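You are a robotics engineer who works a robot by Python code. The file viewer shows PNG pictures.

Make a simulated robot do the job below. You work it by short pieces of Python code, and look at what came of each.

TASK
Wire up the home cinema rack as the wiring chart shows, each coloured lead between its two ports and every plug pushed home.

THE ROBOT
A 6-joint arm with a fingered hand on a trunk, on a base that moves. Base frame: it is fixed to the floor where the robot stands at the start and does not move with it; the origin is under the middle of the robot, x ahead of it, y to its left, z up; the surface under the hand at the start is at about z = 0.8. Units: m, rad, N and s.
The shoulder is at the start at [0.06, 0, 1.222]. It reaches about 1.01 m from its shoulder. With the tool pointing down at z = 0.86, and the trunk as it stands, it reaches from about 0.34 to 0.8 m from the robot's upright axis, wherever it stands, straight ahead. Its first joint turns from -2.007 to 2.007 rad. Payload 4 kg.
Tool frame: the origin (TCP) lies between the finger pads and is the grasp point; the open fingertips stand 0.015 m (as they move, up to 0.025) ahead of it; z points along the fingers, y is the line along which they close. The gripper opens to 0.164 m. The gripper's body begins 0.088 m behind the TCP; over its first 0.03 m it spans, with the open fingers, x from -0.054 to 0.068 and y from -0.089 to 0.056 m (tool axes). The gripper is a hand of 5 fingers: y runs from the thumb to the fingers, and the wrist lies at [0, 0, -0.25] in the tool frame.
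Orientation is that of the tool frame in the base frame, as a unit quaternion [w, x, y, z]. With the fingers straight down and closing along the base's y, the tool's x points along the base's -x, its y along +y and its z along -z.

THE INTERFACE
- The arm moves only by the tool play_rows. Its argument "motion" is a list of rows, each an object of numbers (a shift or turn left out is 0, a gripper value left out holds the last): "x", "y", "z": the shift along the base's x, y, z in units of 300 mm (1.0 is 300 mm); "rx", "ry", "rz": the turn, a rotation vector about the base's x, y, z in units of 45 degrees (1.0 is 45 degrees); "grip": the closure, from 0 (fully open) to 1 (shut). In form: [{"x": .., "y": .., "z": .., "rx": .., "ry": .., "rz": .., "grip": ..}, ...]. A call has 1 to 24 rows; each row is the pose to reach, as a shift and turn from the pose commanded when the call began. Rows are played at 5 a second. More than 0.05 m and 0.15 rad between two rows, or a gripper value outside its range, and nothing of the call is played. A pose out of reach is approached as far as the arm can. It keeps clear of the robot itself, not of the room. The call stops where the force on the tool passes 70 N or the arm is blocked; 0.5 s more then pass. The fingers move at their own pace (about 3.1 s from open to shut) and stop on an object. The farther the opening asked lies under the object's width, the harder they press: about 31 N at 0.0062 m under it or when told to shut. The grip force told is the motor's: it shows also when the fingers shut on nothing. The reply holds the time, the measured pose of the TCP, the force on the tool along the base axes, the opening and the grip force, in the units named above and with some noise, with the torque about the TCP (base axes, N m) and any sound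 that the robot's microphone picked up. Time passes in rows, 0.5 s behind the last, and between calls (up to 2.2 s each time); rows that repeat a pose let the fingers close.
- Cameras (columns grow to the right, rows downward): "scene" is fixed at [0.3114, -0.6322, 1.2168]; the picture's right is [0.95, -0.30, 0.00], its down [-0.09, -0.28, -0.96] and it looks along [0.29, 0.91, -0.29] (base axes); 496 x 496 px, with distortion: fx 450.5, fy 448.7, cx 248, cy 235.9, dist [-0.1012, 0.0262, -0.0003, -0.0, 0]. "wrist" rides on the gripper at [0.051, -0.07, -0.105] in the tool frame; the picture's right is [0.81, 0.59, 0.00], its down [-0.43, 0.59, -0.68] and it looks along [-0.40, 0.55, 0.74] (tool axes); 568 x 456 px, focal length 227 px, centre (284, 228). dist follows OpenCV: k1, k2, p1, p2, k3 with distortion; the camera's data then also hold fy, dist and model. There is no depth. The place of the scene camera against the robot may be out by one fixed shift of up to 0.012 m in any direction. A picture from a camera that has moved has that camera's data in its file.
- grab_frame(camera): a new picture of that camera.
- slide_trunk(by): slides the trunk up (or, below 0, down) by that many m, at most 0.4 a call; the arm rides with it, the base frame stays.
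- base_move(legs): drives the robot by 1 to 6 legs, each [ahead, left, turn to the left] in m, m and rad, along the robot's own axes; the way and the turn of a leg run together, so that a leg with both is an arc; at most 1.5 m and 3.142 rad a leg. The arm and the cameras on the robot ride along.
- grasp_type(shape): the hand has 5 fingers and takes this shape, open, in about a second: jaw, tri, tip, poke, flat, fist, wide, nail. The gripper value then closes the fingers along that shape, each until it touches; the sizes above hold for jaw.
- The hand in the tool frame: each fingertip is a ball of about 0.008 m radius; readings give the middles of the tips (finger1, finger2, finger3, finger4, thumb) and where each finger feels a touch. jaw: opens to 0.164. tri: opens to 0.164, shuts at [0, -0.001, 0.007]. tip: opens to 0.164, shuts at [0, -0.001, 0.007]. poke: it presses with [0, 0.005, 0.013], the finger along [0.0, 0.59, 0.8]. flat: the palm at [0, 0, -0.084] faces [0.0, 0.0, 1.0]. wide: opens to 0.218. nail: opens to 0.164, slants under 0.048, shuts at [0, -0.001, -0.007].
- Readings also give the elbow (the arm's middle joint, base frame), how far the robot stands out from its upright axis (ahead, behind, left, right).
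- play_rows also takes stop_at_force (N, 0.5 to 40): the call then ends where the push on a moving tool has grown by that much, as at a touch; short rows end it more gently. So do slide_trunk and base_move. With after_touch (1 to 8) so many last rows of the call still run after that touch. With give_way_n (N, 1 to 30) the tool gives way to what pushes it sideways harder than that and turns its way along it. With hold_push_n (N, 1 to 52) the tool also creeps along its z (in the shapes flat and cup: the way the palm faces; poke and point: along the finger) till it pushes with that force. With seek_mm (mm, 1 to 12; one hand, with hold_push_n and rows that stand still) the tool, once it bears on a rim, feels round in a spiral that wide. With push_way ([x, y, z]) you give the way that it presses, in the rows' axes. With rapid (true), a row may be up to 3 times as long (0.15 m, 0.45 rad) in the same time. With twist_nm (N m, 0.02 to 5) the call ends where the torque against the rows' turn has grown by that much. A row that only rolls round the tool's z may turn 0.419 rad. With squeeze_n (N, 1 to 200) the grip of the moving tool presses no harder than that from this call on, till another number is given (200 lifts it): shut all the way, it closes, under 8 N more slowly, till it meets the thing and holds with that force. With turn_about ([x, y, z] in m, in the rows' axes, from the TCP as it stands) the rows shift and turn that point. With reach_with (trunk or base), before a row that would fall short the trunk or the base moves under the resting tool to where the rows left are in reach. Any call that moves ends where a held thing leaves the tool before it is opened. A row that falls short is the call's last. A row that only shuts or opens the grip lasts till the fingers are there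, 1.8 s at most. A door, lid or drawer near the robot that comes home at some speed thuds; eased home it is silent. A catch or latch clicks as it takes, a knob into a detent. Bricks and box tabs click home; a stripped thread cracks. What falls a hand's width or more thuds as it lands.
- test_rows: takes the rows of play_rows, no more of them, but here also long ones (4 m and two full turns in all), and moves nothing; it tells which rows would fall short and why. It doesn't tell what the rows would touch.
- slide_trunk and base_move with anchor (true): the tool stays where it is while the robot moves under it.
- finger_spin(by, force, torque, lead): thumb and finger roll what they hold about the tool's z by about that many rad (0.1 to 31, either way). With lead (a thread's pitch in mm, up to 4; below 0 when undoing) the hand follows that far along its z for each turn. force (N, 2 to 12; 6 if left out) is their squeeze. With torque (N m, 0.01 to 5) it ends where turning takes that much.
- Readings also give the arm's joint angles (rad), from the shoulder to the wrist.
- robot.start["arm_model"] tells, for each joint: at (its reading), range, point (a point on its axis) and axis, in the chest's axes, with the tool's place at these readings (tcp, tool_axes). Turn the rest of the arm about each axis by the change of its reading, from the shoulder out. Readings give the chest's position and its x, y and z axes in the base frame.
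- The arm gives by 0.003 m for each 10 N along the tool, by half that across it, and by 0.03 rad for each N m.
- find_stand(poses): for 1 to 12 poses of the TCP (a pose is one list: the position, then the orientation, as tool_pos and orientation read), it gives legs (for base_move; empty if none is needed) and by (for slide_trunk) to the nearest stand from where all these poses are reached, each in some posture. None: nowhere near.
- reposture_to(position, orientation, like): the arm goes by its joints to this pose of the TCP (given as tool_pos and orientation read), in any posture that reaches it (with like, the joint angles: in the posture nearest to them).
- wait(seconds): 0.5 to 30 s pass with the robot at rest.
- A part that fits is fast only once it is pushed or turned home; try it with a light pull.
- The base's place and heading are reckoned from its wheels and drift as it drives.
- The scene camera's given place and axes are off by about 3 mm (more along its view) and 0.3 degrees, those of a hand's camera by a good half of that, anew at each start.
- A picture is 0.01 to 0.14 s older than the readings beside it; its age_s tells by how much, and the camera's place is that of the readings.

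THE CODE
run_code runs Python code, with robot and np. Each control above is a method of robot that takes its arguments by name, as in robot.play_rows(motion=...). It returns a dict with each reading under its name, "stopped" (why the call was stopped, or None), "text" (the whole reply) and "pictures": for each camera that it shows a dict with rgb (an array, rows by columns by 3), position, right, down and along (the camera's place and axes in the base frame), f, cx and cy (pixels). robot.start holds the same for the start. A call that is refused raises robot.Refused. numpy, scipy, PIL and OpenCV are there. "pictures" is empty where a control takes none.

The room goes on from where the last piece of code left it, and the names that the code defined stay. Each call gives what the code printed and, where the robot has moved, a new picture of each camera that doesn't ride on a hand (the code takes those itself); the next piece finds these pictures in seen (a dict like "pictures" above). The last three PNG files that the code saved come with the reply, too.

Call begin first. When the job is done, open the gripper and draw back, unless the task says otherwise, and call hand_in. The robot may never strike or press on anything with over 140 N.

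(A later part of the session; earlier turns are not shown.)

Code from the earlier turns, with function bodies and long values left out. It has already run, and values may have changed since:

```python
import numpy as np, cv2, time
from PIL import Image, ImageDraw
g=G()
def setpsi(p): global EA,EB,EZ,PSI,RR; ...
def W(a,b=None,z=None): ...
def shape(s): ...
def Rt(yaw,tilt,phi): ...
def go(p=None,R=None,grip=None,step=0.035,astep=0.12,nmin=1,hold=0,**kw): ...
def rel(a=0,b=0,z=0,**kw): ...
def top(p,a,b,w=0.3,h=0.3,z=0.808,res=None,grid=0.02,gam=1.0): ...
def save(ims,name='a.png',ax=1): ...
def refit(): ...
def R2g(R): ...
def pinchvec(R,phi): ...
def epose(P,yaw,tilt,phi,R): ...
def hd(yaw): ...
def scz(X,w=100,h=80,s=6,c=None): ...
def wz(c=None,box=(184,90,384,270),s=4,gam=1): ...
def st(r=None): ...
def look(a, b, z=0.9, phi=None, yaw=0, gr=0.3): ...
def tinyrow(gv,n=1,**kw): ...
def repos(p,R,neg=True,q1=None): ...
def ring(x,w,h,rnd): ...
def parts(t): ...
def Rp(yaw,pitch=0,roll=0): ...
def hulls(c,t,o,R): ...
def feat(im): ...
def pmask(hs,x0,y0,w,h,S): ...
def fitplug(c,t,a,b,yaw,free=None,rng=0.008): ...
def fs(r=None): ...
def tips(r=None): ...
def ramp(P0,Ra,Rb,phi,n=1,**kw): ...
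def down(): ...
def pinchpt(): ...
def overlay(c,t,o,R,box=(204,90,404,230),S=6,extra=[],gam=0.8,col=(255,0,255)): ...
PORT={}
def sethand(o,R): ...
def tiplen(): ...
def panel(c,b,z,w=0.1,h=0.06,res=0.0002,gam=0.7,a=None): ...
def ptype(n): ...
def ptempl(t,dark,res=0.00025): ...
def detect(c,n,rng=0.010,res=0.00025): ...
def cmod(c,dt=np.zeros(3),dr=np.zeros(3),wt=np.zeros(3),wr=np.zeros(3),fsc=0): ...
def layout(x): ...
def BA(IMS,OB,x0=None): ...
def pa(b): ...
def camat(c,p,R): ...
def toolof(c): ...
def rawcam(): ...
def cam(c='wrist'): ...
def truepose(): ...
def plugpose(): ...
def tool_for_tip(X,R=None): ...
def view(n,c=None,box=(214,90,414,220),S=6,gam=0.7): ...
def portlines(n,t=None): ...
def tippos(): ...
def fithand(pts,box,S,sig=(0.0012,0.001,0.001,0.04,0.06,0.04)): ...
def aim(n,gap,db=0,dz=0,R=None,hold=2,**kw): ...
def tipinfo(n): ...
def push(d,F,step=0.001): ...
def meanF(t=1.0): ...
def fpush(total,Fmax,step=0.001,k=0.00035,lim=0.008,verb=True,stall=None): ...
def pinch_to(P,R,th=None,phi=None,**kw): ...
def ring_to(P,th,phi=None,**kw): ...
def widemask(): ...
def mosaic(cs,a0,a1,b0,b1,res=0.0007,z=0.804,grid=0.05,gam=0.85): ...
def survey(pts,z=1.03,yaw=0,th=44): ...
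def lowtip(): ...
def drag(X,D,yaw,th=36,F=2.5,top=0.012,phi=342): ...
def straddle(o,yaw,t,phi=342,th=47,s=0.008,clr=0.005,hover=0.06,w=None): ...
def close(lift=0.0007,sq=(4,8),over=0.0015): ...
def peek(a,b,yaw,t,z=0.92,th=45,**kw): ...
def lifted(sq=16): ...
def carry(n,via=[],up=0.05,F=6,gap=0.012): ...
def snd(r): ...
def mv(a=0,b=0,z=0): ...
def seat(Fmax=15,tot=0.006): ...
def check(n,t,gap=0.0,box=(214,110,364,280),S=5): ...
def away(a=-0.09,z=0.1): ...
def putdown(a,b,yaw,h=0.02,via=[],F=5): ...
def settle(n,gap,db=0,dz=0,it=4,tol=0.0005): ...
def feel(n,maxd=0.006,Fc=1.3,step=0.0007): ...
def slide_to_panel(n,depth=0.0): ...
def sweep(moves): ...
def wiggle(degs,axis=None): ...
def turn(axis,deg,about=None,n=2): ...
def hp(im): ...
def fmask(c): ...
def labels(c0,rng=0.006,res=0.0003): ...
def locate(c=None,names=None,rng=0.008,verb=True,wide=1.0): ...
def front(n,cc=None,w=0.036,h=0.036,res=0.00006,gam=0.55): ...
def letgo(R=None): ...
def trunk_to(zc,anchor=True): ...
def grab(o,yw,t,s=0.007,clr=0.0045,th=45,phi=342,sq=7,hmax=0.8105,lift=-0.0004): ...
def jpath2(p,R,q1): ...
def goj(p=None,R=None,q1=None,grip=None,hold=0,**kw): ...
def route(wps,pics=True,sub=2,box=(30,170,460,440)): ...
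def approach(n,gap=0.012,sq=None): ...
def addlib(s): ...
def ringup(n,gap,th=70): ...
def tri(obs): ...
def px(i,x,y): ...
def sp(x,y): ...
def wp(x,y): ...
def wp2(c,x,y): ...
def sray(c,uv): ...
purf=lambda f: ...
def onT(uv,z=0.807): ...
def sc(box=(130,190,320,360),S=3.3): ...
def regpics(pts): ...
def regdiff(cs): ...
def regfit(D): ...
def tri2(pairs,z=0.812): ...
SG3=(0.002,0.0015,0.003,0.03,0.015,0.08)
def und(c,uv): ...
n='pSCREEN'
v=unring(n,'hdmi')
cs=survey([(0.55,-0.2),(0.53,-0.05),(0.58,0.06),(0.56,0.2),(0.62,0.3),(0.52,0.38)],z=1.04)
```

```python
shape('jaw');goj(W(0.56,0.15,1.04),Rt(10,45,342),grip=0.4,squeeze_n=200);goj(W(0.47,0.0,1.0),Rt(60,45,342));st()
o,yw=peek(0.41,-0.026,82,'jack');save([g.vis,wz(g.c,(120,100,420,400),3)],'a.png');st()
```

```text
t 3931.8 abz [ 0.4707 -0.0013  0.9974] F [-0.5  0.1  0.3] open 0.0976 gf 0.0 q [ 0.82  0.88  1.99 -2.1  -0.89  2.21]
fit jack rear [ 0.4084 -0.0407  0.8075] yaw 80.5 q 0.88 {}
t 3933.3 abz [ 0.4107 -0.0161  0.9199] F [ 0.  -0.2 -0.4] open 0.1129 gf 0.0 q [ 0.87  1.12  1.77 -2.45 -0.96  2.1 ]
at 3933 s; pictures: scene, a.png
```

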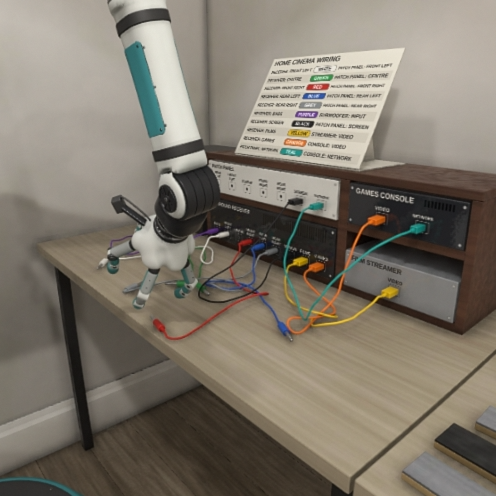

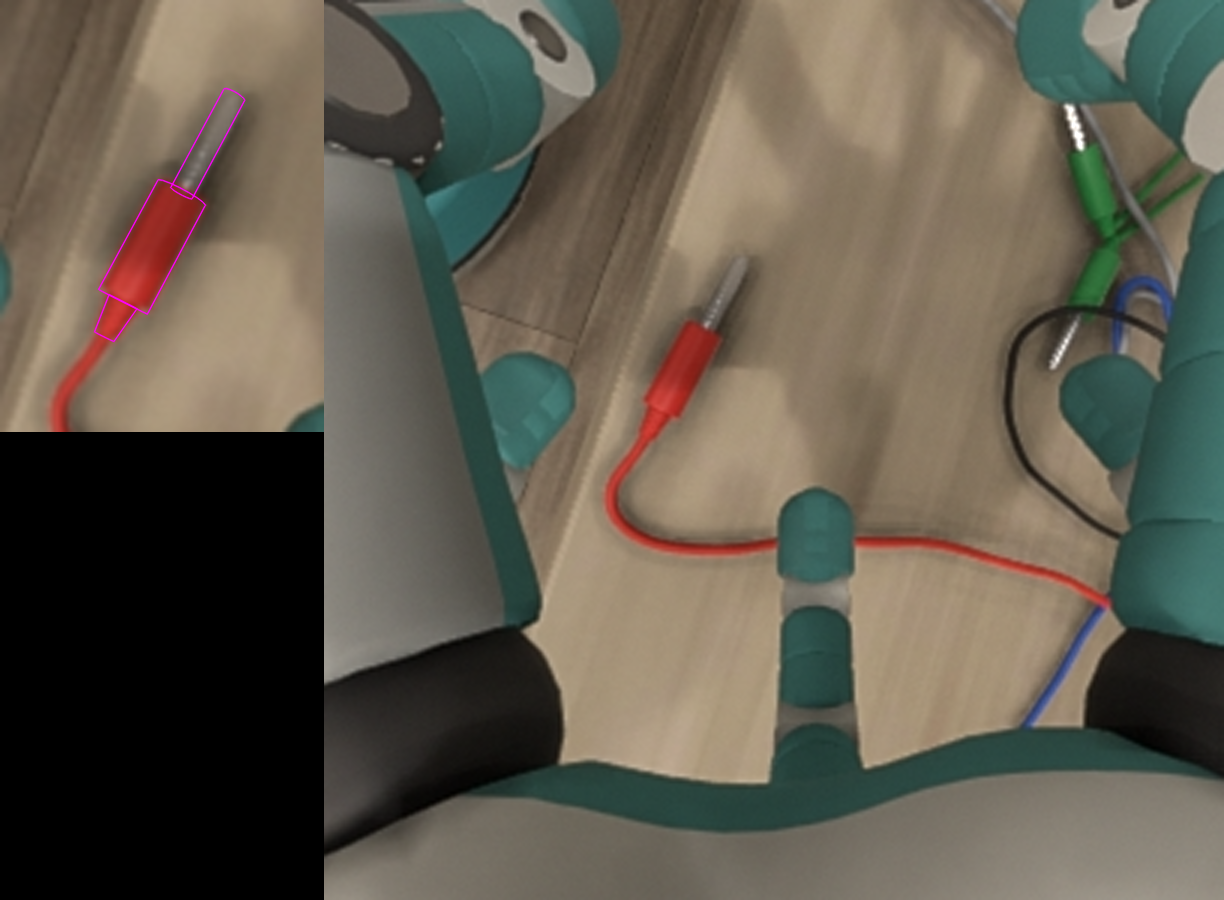

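```python
ok=grab(o,yw,'jack',s=0.009,sq=8,lift=-0.0002);print(ok);save([g.v0,g.v1],'a.png');st()
```

```text
STOP: stopped in row 14: the force on the tool changed by as much as was asked; the commanded pose now lies on the row's line, as far along as the tool got
pinch height 0.8071
op 0.0505 gf 0.0 R [33. 33. 33. 33. 34.] z [6. 6. 6. 7. 6.] ang [ -18.   54.  125. -160.  -89.] F [-0.2 -0.4  1.5] {2: [-26, 28, 11]}
op 0.0299 gf 2.4 R [20. 19. 20. 22. 22.] z [5. 4. 6. 6. 6.] ang [ -18.   53.  121. -157.  -91.] F [-0.1 -0.2  0. ] {2: [-14, 12, 7], 3: [-20, -2, 7]}
op 0.03 gf 1.6 R [20. 19. 21. 22. 22.] z [5. 4. 6. 6. 6.] ang [ -18.   53.  122. -157.  -91.] F [-0.  -0.  -0.1] {2: [-13, 12, 7], 3: [-18, -1, 7]}
op 0.0279 gf 4.2 R [16. 17. 18. 20. 19.] z [4. 5. 5. 6. 5.] ang [ -18.   54.  119. -156.  -88.] F [-0.  -0.1 -0.5] {2: [-12, 11, 6], 3: [-15, -2, 6]}
op 0.0222 gf 8.2 R [10. 10. 15. 15. 13.] z [2. 2. 5. 3. 4.] ang [ -16.   55.  109. -146.  -94.] F [-0.3  0.2 -0. ] {2: [-6, 10, 5], 3: [-11, -5, 5]}
True
t 3959.6 abz [ 0.4124 -0.0249  0.8554] F [-0.3  0.2 -0. ] open 0.0222 gf 8.2 q [ 0.88  1.3   1.62 -2.43 -0.95  2.09]
  touch [None, None, [-0.0057, 0.0101, 0.0054], [-0.011, -0.0048, 0.005], None]
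at 3960 s; pictures: scene, a.png
```

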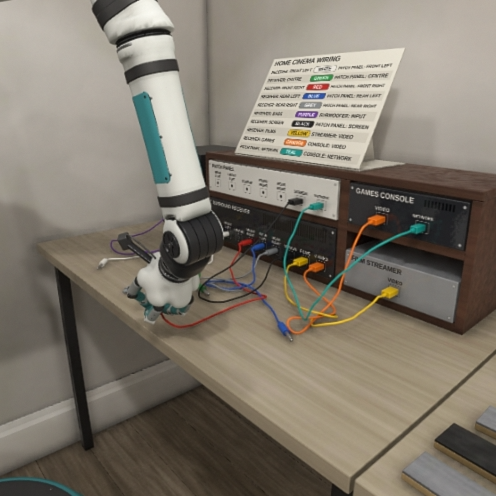

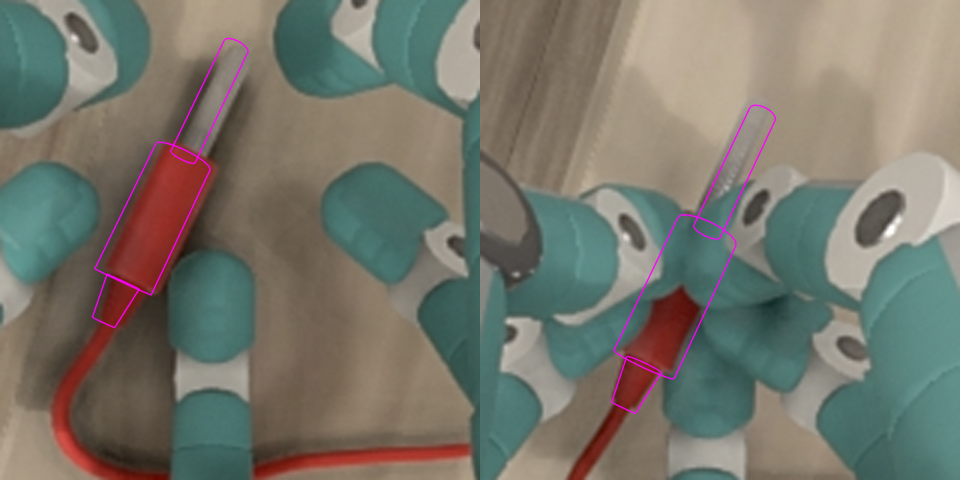

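```python
n='pFR';BX=(244,100,354,260)
ok=route([(0.47,-0.02,0.92,70),(0.56,0.03,0.99,35)],pics=False);trunk_to(1.42)
ok=ok and route([(0.64,0.09,1.01,5),(0.70,0.118,1.015,0)],box=(130,150,380,360));im=np.array(Image.open('a.png'));save(cv2.resize(im,None,fx=1.5,fy=1.5,interpolation=cv2.INTER_CUBIC),'b.png')
if ok: approach(n,0.010,sq=9)
```

```text
(0.47, -0.02, 0.92) F [-1.1  0.4 -0.2] op 0.0222 [2, 3] 
(0.56, 0.03, 0.99) F [-0.7 -0.4  0.1] op 0.0222 [2, 3] 
(0.64, 0.09, 1.01) F [ 0.2  0.4 -0.5] op 0.0221 [2, 3] 
(0.7, 0.118, 1.015) F [ 0.3 -1.   0.1] op 0.0221 [2, 3] 
op 0.0217 gf 9.0 R [10. 10. 15. 15. 13.] z [2. 2. 4. 4. 4.] ang [ -27.   55.  110. -144.  -94.] F [-0.6 -0.2 -0.3] {2: [-5, 10, 4], 3: [-10, -5, 5]}
loc ['pC', 'pFR', 'pRR'] off [-0.6  0.6 -2.3] rot [-3.5  1.3  2.4] vs reading [0.1 0.2 0.2] res 0.06
loc ['pC', 'pFR'] off [-0.2  0.1 -0.9] rot [-0.8  0.8 -1.9] vs reading [ 0.7  0.  -0.6] res 0.09
tip rel. port mm [-9.6 -0.6  1.5] yaw -0.7 pitch 0.0
t 3981.7 abz [0.7626 0.1225 1.0037] F [-0.1  0.1 -0.1] open 0.0214 gf 8.8 q [ 0.09  1.08  1.72 -0.14 -0.45  1.96]
  touch [None, None, [-0.0051, 0.0102, 0.0042], [-0.0093, -0.0047, 0.006], None]
at 3982 s; pictures: scene, b.png, a.png
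```

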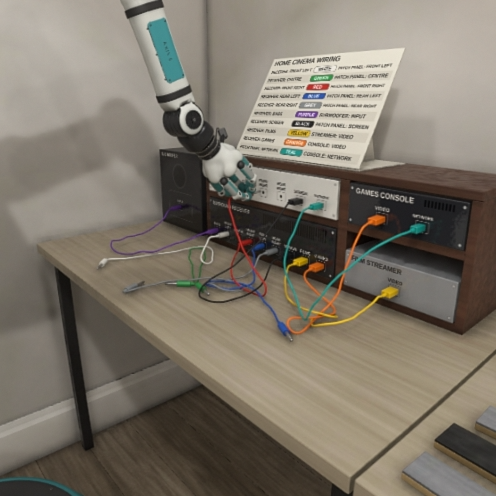

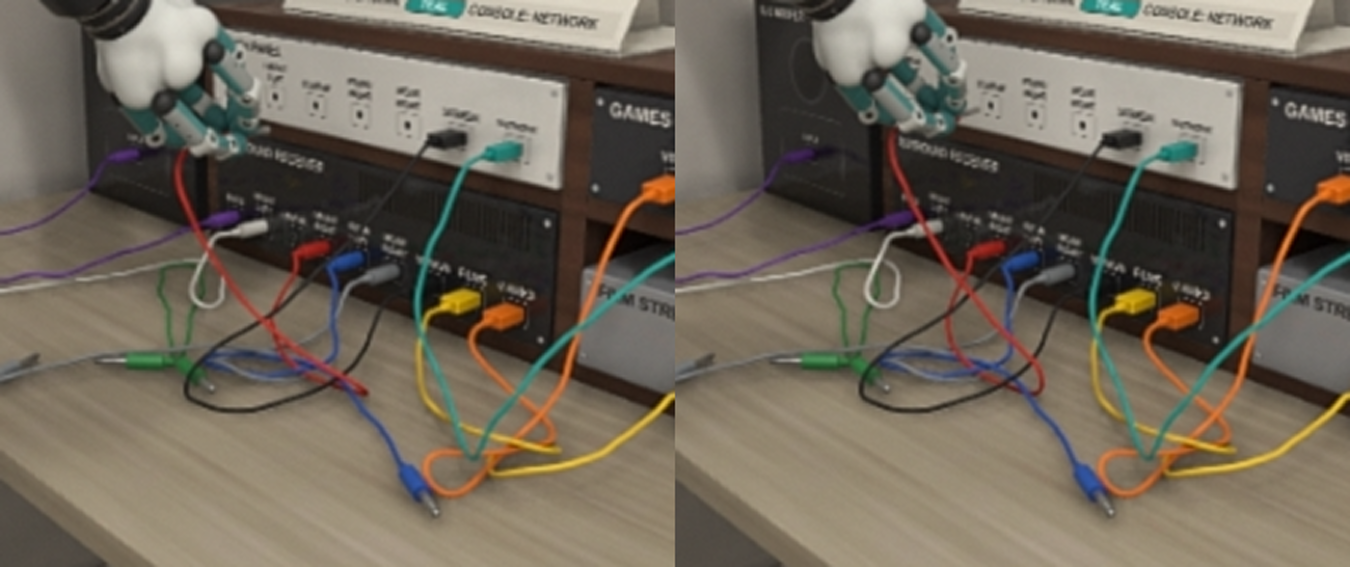

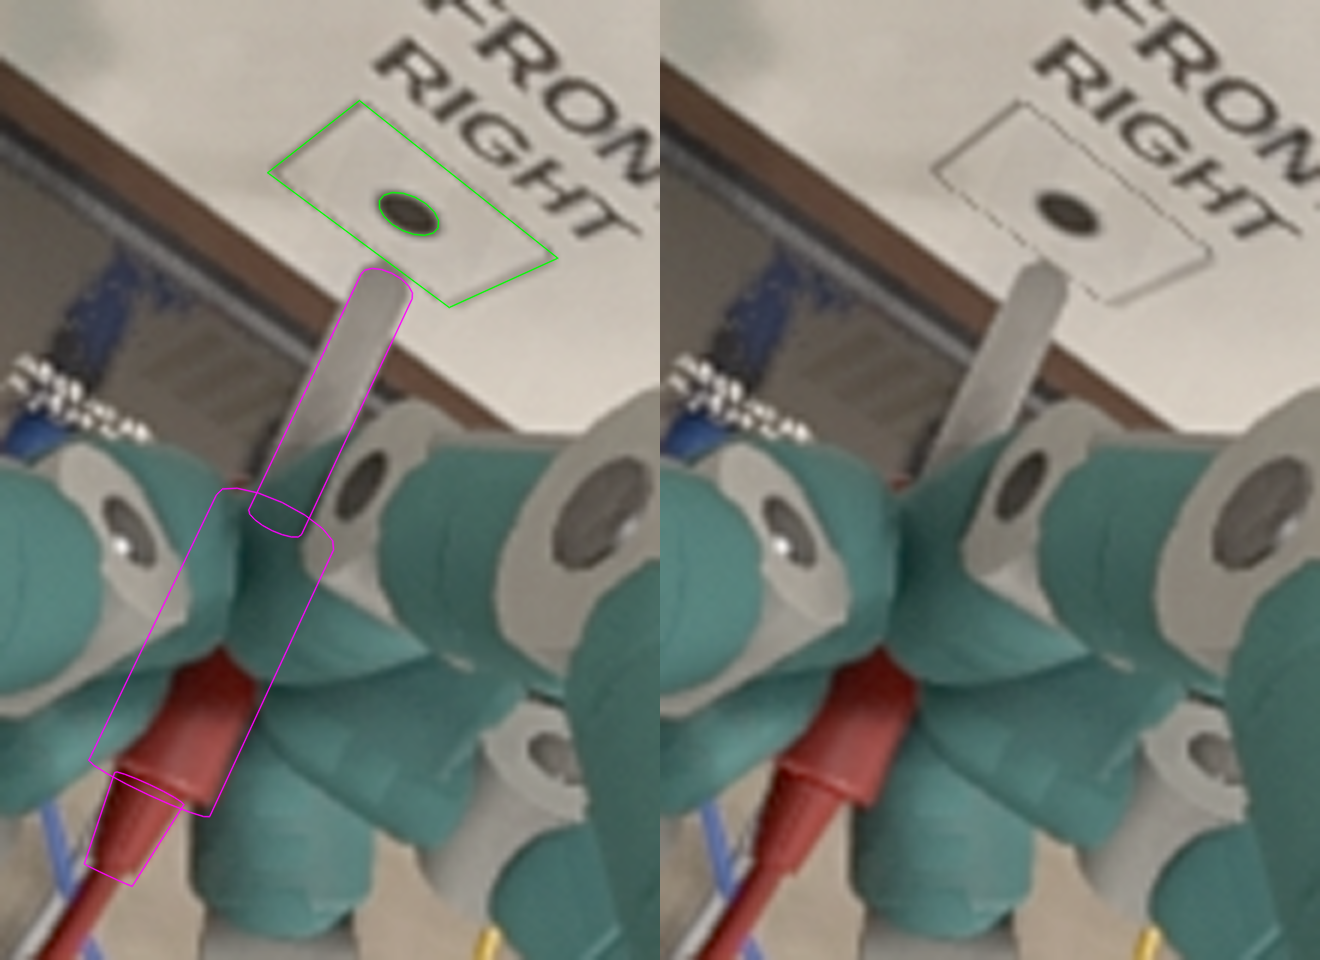

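```python
fithand([((.059,0,0),380,287),((-.010,0,0),114,868)],BX[:2],6,sig=SG3)
settle(n,0.005,it=3);d,F=feel(n,maxd=0.007,step=0.001);save([view(n,g.c,BX,6),front(n)],'b.png');fs()
if d>0.005 and -F[0]<1.3: gap=inpart(n,0.018)
```

```text
shift mm [0.8 0.9 2.6] roll,down,left deg [ 0.  -0.3  0.9] res [-0.   0.1  0.  -0. ]
tip rel. port mm [-5.  -0.1 -0.4] yaw -0.4 pitch -0.1
2.0:-0.1/-0.5/-0.2 3.0:0.1/0.2/0.1 4.0:-0.0/-0.0/-0.1 5.0:0.1/-0.1/0.3 6.0:0.3/0.1/-0.0 7.0:0.1/0.1/-0.3
loc ['pC', 'pFR'] off [-1.1  0.  -1.8] rot [-2.1  1.3 -2.2] vs reading [ 1.8  0.2 -2.5] res 0.10
tip rel. port mm [ 6.1 -0.1 -1. ] yaw -0.5 pitch -0.0
op 0.0214 gf 8.6 R [10. 10. 15. 15. 13.] z [2. 2. 4. 4. 4.] ang [ -27.   55.  110. -144.  -94.] F [-0.1  0.1 -0.3] {2: [-5, 10, 4], 3: [-10, -5, 6]}
1:0.4/-0.0/0.1 3:0.2/-0.3/0.5 4:3.4/0.4/0.8 6:3.8/-0.1/0.3 7:5.6/-0.0/0.8 8:7.0/0.3/1.0 lat [0.1 0.7]
loc ['pC', 'pc', 'pfr'] off [-3.7  0.4 -2.2] rot [-3.6  3.1 -1.9] vs reading [ 1.2  0.7 -1.2] res 0.31
tip rel. port mm [11.8  0.4 -0.8] yaw -0.4 pitch -0.1
op 0.0215 gf 8.9 R [10. 10. 16. 15. 11.] z [2. 2. 5. 4. 3.] ang [ -27.   55.  108. -150.  -92.] F [-7.   0.3  1. ] {2: [-5, 9, 4], 3: [-10, -5, 4]}
gap 0.0197
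op 0.037 gf 0.0 R [27. 26. 26. 26. 26.] z [6. 6. 7. 8. 6.] ang [ -18.   54.  127. -162.  -88.] F [-0.2  0.2  0.2] {}
loc ['pC', 'pFR'] off [-0.8  0.8 -1.3] rot [-3.9  3.6 -3.4] vs reading [ 0.4 -0.6 -0.8] res 0.09
at 4012 s; pictures: scene, b.png, a.png
```

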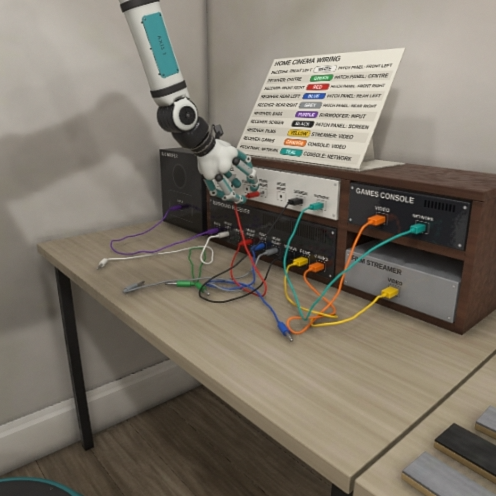

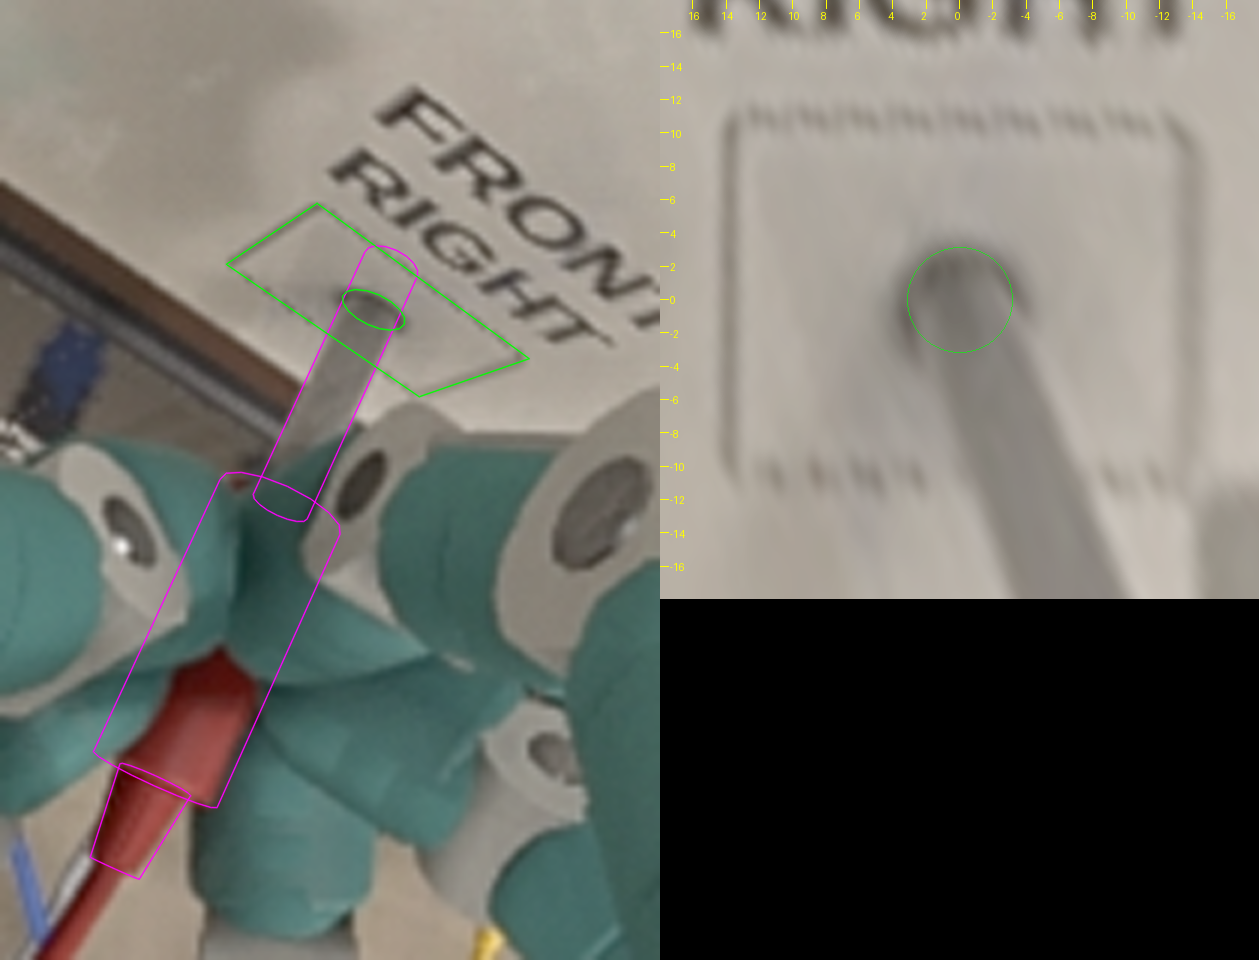

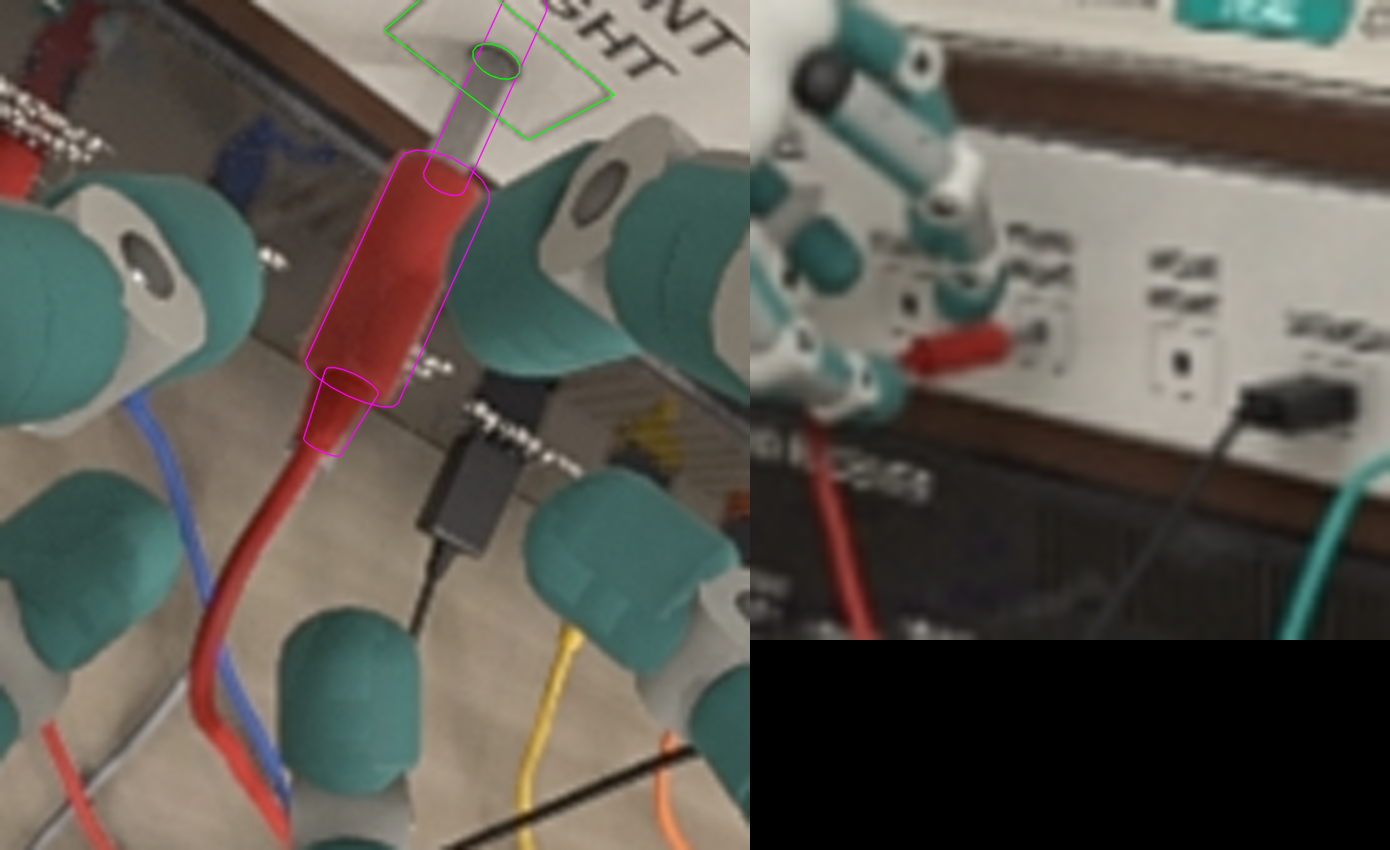

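```python
ringup(n,0.020);print(home(n,'jack',tot=0.034,step=0.0014,lim=0.0035,k=0.0002))
```

```text
op 0.0158 gf 0.0 R [15. 15. 15. 15. 16.] z [6. 6. 6. 6. 6.] ang [ -22.   56.  127. -160.  -90.] F [ 0.  -0.1  0. ] {}
op 0.0 gf 3.0 R [8. 9. 9. 8. 7.] z [11. 11. 11. 10. 10.] ang [  -7.   63.  117. -165.  -93.] F [-1.9  0.   0.4] {0: [3, -2, 13], 1: [0, 6, 12]}
1:8.0/0.2/0.7 3:9.5/-0.2/0.7 4:8.9/-0.1/0.9 6:6.7/0.3/0.6 7:8.4/0.5/1.4 8:9.4/0.1/2.4 9:10.0/0.5/2.0 10:11.2/0.2/1.9 12:11.9/0.1/1.9 13:11.8/0.2/0.5 14:9.9/0.2/0.6 16:9.3/0.0/0.1 17:9.6/-0.0/0.3 19:9.7/-0.1/0.8 20:10.1/0.3/0.8snap lat [0.2 2.9]
1:9.9/0.3/0.6 2:11.5/-0.1/0.2 3:12.0/-0.5/1.1 4:14.2/-0.4/1.6 5:15.7/0.1/0.6 6:17.9/0.2/1.9 lat [-0.1  0.4]
op 0.0 gf 3.4 R [7. 9. 9. 8. 7.] z [11. 11. 11. 10. 10.] ang [  -5.   56.  119. -165.  -93.] F [-17.9   0.2   1.9] {2: [-3, 5, 13], 3: [-4, -1, 13]}
loc ['pFL', 'pC', 'pRR', 'pc', 'pfr'] off [-0.9  1.5 -0.6] rot [-0.1  4.5 -3.4] vs reading [0.6 0.1 1.1] res 0.13
True
at 4050 s; pictures: scene, a.png
```

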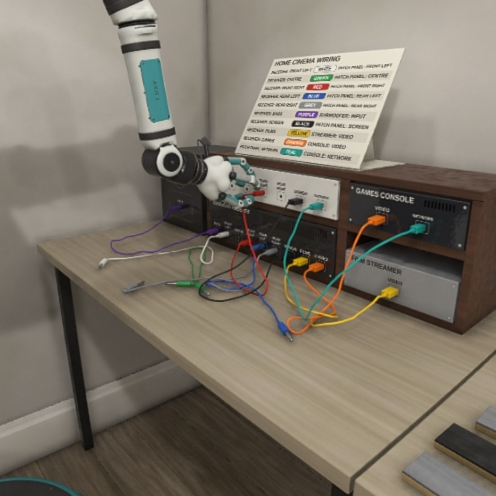

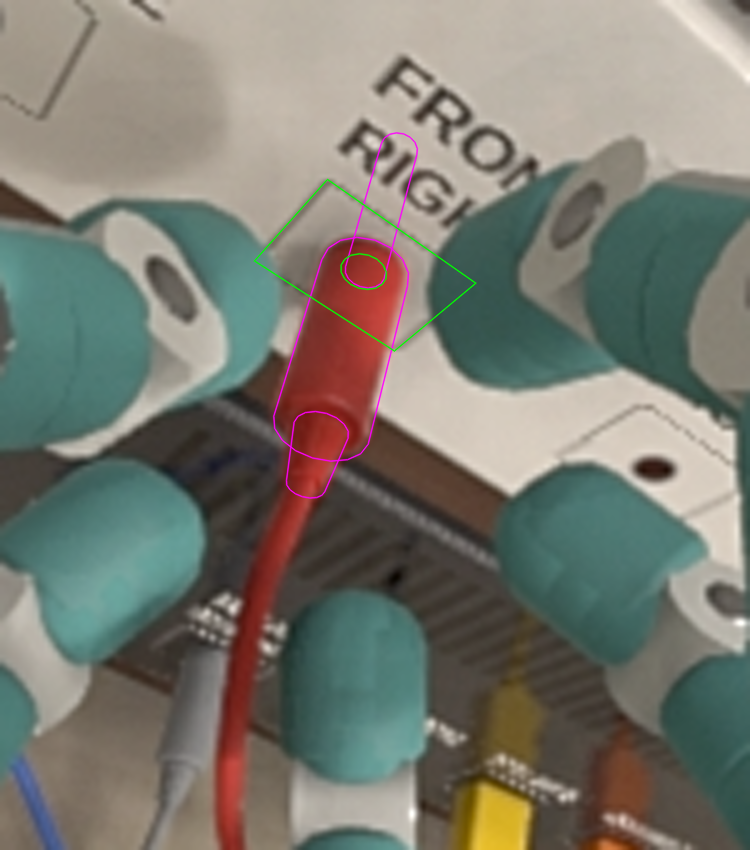

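```python
rel(a=-0.03,z=0.02,step=0.01,stop_at_force=4);go(W(0.62,0.15,1.08),Rt(10,45,342),stop_at_force=5);go(W(0.54,0.18,1.0),Rt(22,45,342));trunk_to(1.36)
o,yw=peek(0.458,0.177,22,'jack');save([g.vis,wz(g.c,(120,100,420,400),3)],'a.png');st()
```

```text
fit jack rear [0.4423 0.1721 0.8075] yaw 21.0 q 0.98 {}
t 4062.9 abz [0.4679 0.1815 0.9199] F [ 0.1 -0.  -0.1] open 0.1135 gf 0.1 q [ 0.25  1.09  2.4  -0.5  -1.08  1.65]
at 4063 s; pictures: scene, a.png
```

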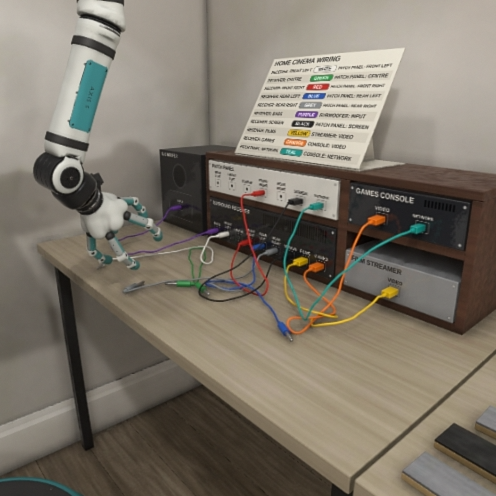

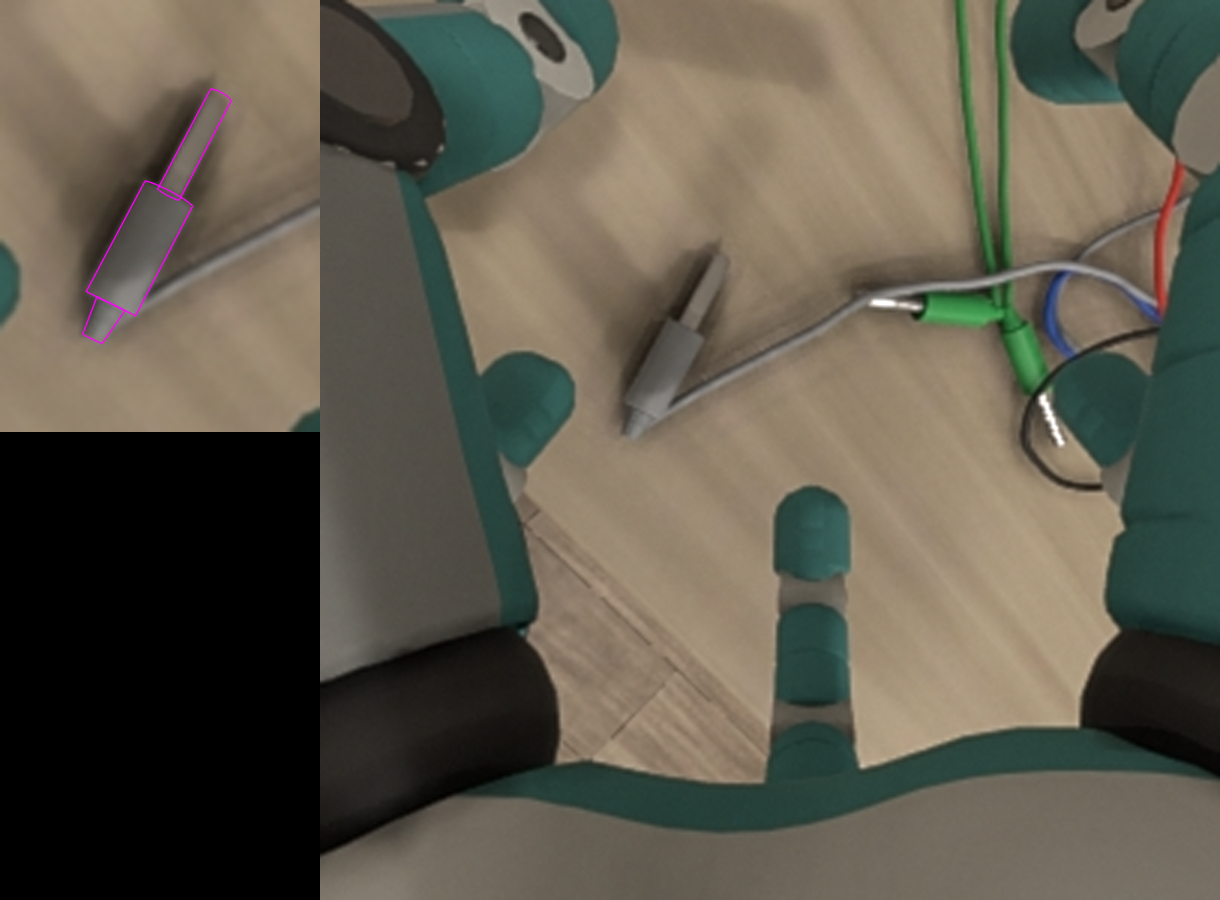

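```python
addlib('''
def pinslide(o,yw,t,wps,s=0.05,w=0.0063,phi=342,up=0.001):
    straddle(o,yw,t,s=s,w=w,clr=0.004,th=45,phi=phi);h=down();g.v0=overlay(cam(),t,o,Rp(yw),(204,150,384,330),3);g.v1=g.v0[:,:9]
    if h>0.8125: print('TOO HIGH');rel(z=0.03);return False
    close(sq=None,over=0.0005);v=pinchpt();z=(g.p+g.R@v)[2]+up
    for a,b,y in wps:
        R1=Rt(y,45,phi);go(W(a,b,z)-R1@v,R1,step=0.008,astep=0.06)
    play([(g.p,g.R)]*2);fs();g.v1=wz(None,(204,150,384,330),3);P=g.p+g.R@v
    ramp(P+[0,0,0.001],np.hypot(*v[:2])/0.809,g.Ro+0.002,phi,n=1);rel(z=0.035,step=0.01);return True
''')
print(pinslide(o,yw,'jack',[(0.487,0.222,50),(0.476,0.25,80),(0.462,0.275,105)]));v0,v1=g.v0,g.v1
goj(W(0.468,0.25,0.92),Rt(105,45,342),grip=0.3,hold=3,squeeze_n=200);c=cam();g.c=c;save([v0,v1,top(c,0.49,0.22,0.18,0.18,res=0.0003)],'a.png');st()
```

```text
STOP: stopped in row 13: the force on the tool changed by as much as was asked; the commanded pose now lies on the row's line, as far along as the tool got
pinch height 0.8111
op 0.0345 gf 0.1 R [27. 26. 26. 27. 25.] z [6. 7. 6. 7. 7.] ang [ -16.   54.  126. -164.  -88.] F [-0.7  0.3  1.8] {}
op 0.0187 gf 1.3 R [15. 14. 15. 16. 16.] z [5. 5. 5. 6. 7.] ang [ -19.   53.  123. -162.  -90.] F [-0.1 -0.2  0.4] {2: [-13, 7, 9], 3: [-15, 2, 8]}
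op 0.0152 gf 0.0 R [16. 16. 15. 16. 15.] z [7. 7. 7. 6. 8.] ang [ -17.   56.  125. -163.  -89.] F [ 0.1  0.2 -0.2] {}
True
t 4083.5 abz [0.4693 0.2512 0.9187] F [-0.4 -0.1  0.2] open 0.1107 gf 0.0 q [ 0.2   1.1   1.87 -2.18 -0.88  2.1 ]
at 4083 s; pictures: scene, a.png
```

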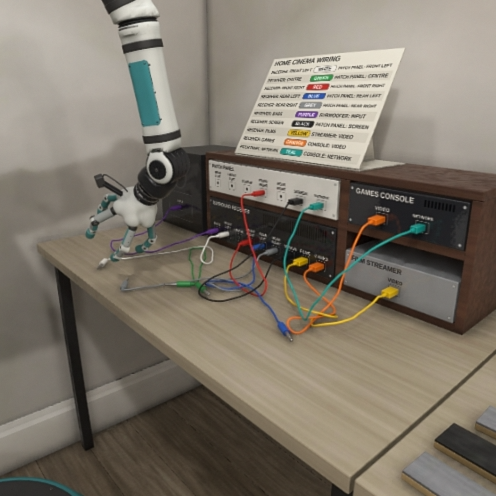

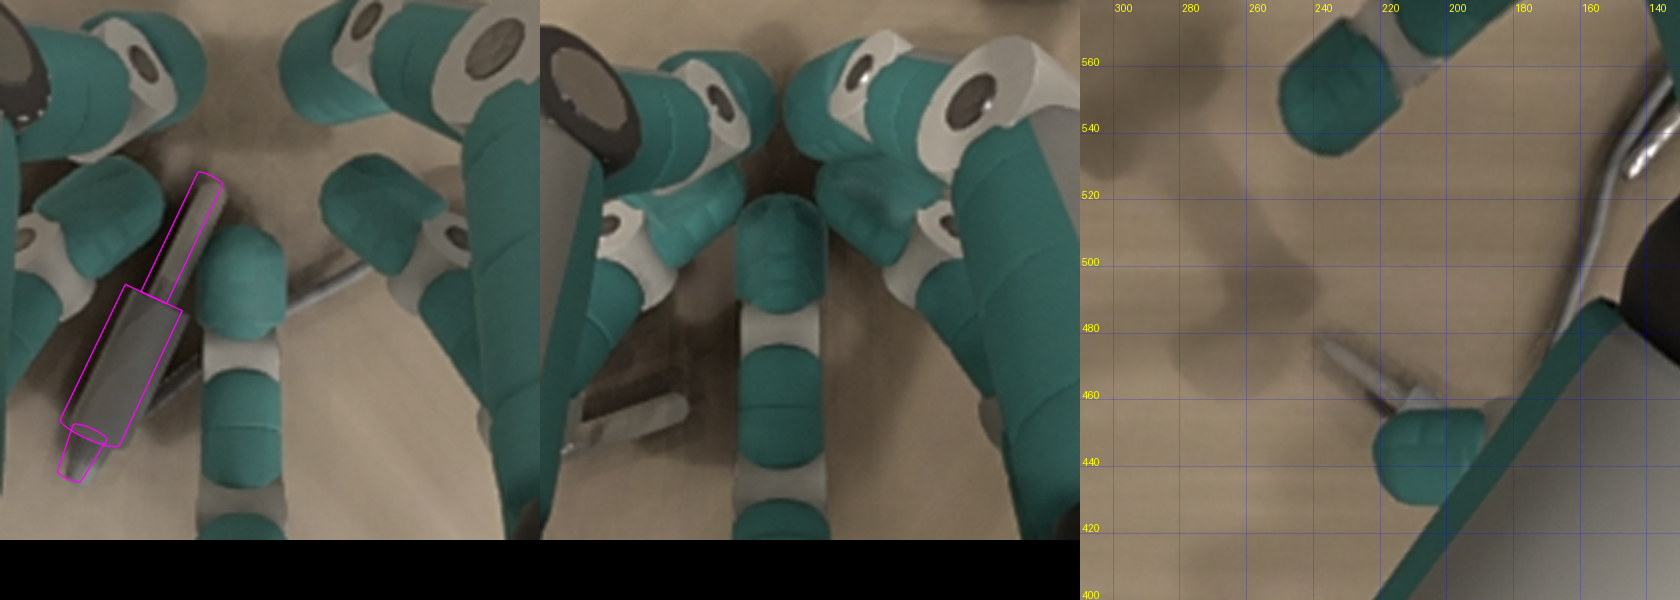

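```python
o,yw=peek(0.45,0.2,55,'jack');v=g.vis
print(pinslide(o,yw,'jack',[(0.462,0.225,80),(0.457,0.25,105)],s=0.023,w=0.014));v0,v1=g.v0,g.v1
o,yw=peek(0.459,0.243,105,'jack');save([v,v0,v1,g.vis],'a.png');save(wz(g.c,(120,100,420,400),2.5),'b.png')
```

```text
fit jack rear [0.4426 0.1875 0.8075] yaw 55.0 q 0.93 {}
STOP: stopped in row 13: the force on the tool changed by as much as was asked; the commanded pose now lies on the row's line, as far along as the tool got
pinch height 0.8100
op 0.0499 gf 0.0 R [32. 33. 32. 32. 32.] z [6. 7. 6. 6. 6.] ang [ -18.   54.  125. -161.  -90.] F [0.7 0.4 0.6] {}
op 0.0313 gf 2.0 R [21. 21. 21. 21. 22.] z [6. 6. 7. 6. 5.] ang [ -20.   54.  124. -163.  -91.] F [0.4 0.  1.1] {2: [-15, 12, 8], 3: [-20, 0, 8]}
op 0.03 gf 0.0 R [22. 22. 22. 23. 23.] z [6. 5. 7. 7. 6.] ang [ -18.   55.  126. -163.  -90.] F [-0.2 -0.2 -0.2] {2: [-16, 12, 7], 3: [-22, 1, 8]}
True
fit jack rear [0.4605 0.2304 0.8075] yaw 103.5 q 0.95 {}
at 4106 s; pictures: scene, a.png, b.png
```

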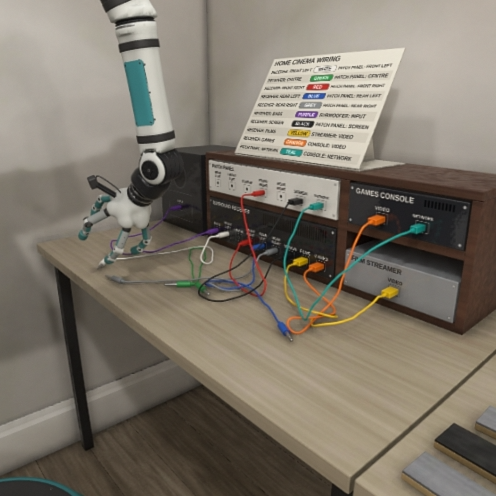

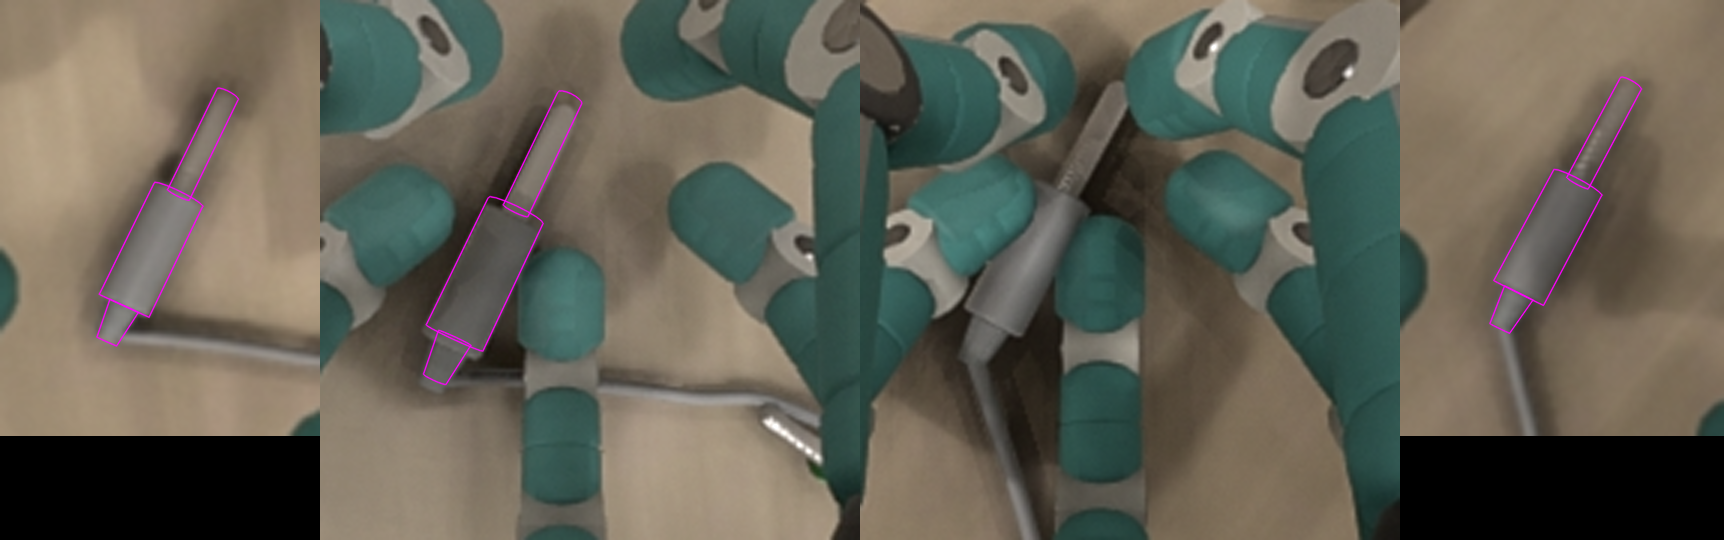

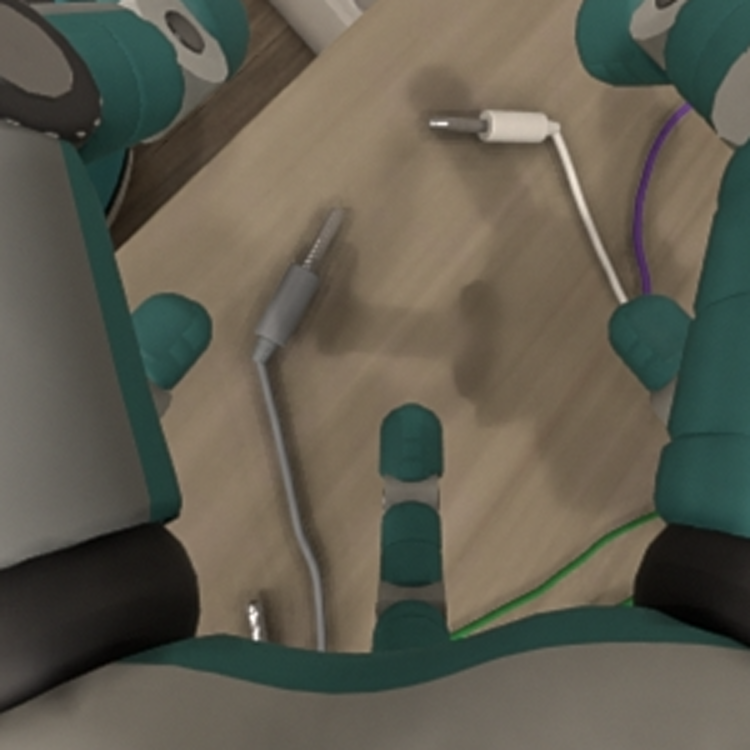

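```python
ok=grab(o,yw,'jack',s=0.010,sq=8);print(ok);save([g.v0,g.v1],'a.png');st()
```

```text
STOP: stopped in row 14: the force on the tool changed by as much as was asked; the commanded pose now lies on the row's line, as far along as the tool got
pinch height 0.8081
op 0.0501 gf 0.1 R [34. 33. 33. 33. 33.] z [6. 7. 7. 6. 8.] ang [ -17.   54.  126. -162.  -90.] F [ 0.9 -0.3  0.5] {}
op 0.0288 gf 0.0 R [21. 20. 22. 20. 20.] z [6. 5. 6. 6. 4.] ang [ -16.   55.  125. -159.  -92.] F [-0.8 -0.2 -0.1] {2: [-15, 13, 6], 3: [-18, -1, 8]}
op 0.0278 gf 1.6 R [19. 18. 21. 19. 19.] z [5. 5. 6. 6. 5.] ang [ -18.   54.  123. -160.  -91.] F [ 0.  -0.  -0.2] {2: [-13, 12, 7], 3: [-18, -1, 7]}
op 0.0259 gf 4.2 R [16. 16. 19. 17. 17.] z [4. 4. 6. 5. 5.] ang [ -16.   57.  119. -153.  -94.] F [-0.4  0.1 -0. ] {2: [-13, 11, 6], 3: [-15, -2, 6]}
op 0.0203 gf 8.0 R [11. 10. 17. 14. 12.] z [3. 2. 4. 5. 4.] ang [ -26.   57.  107. -149.  -88.] F [ 0.3 -0.1 -0.1] {2: [-5, 10, 5], 3: [-10, -5, 5]}
True
t 4131.8 abz [0.4568 0.2466 0.8547] F [ 0.3 -0.1 -0.1] open 0.0203 gf 8.0 q [ 0.22  1.26  1.78 -2.12 -0.83  2.  ]
  touch [None, None, [-0.005, 0.0104, 0.005], [-0.01, -0.0054, 0.0052], None]
at 4132 s; pictures: scene, a.png
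```

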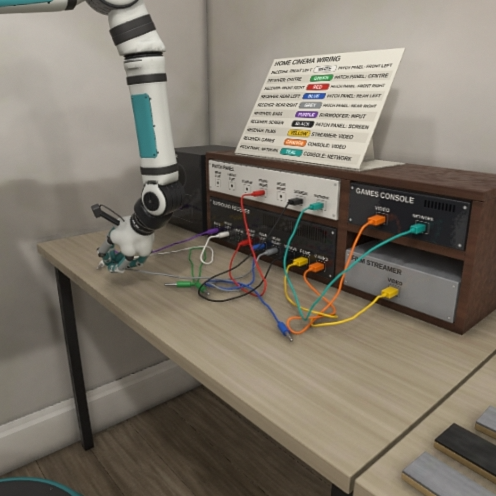

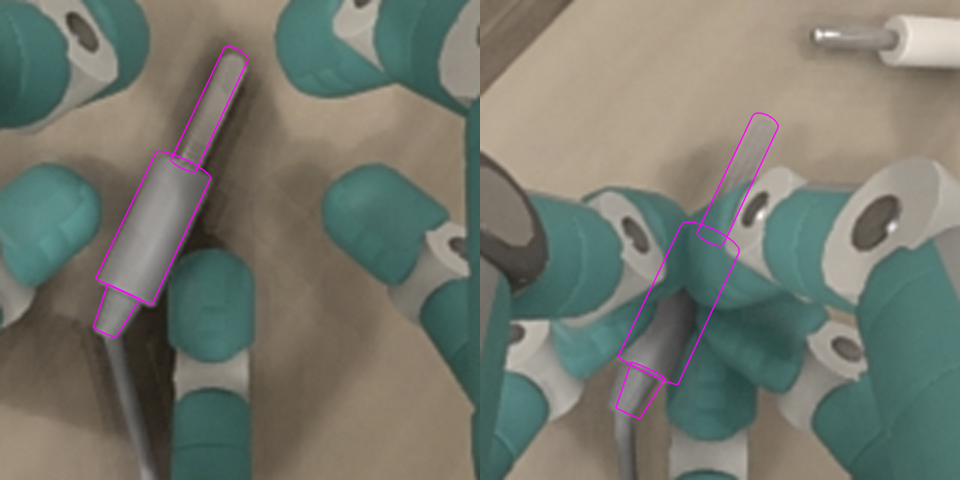

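```python
n='pRR';BX=(244,100,354,260)
ok=route([(0.50,0.21,0.93,85),(0.58,0.13,1.01,45)],pics=False);trunk_to(1.42)
ok=ok and route([(0.65,0.07,1.04,5),(0.70,0.058,1.02,0)],box=(130,150,380,360));im=np.array(Image.open('a.png'));save(cv2.resize(im,None,fx=1.5,fy=1.5,interpolation=cv2.INTER_CUBIC),'b.png')
if ok: approach(n,0.010,sq=9)
```

```text
(0.5, 0.21, 0.93) F [-0.3  0.5 -0.4] op 0.0203 [2, 3] 
(0.58, 0.13, 1.01) F [ 0.2 -0.4  1.1] op 0.0203 [2, 3] 
(0.65, 0.07, 1.04) F [-0.2  0.5  0.3] op 0.0203 [2, 3] 
(0.7, 0.058, 1.02) F [ 0.1 -0.   0.3] op 0.0203 [2, 3] 
op 0.0191 gf 9.0 R [10.  9. 16. 14. 12.] z [3. 2. 5. 5. 4.] ang [ -22.   58.  107. -149.  -88.] F [0.  0.3 0. ] {2: [-5, 10, 5], 3: [-9, -5, 6]}
loc ['pRR'] off [-0.5  0.6 -1.4] rot [-0.6  2.1 -0.7] vs reading [ 0.8 -0.3  0.7] res 0.01
loc ['pRR'] off [-1.2  0.7 -0.4] rot [-0.6 -1.6 -1.9] vs reading [ 1.  -0.2  0.6] res 0.01
tip rel. port mm [-10.6   0.1   1.2] yaw -0.5 pitch 0.2
t 4155.5 abz [0.762  0.0586 1.0043] F [ 0.5 -0.2 -0.3] open 0.0191 gf 8.7 q [ 0.21  1.1   1.68 -0.36 -0.45  2.06]
  touch [None, None, [-0.005, 0.0095, 0.0043], [-0.0078, -0.0047, 0.0053], None]
at 4156 s; pictures: scene, b.png, a.png
```

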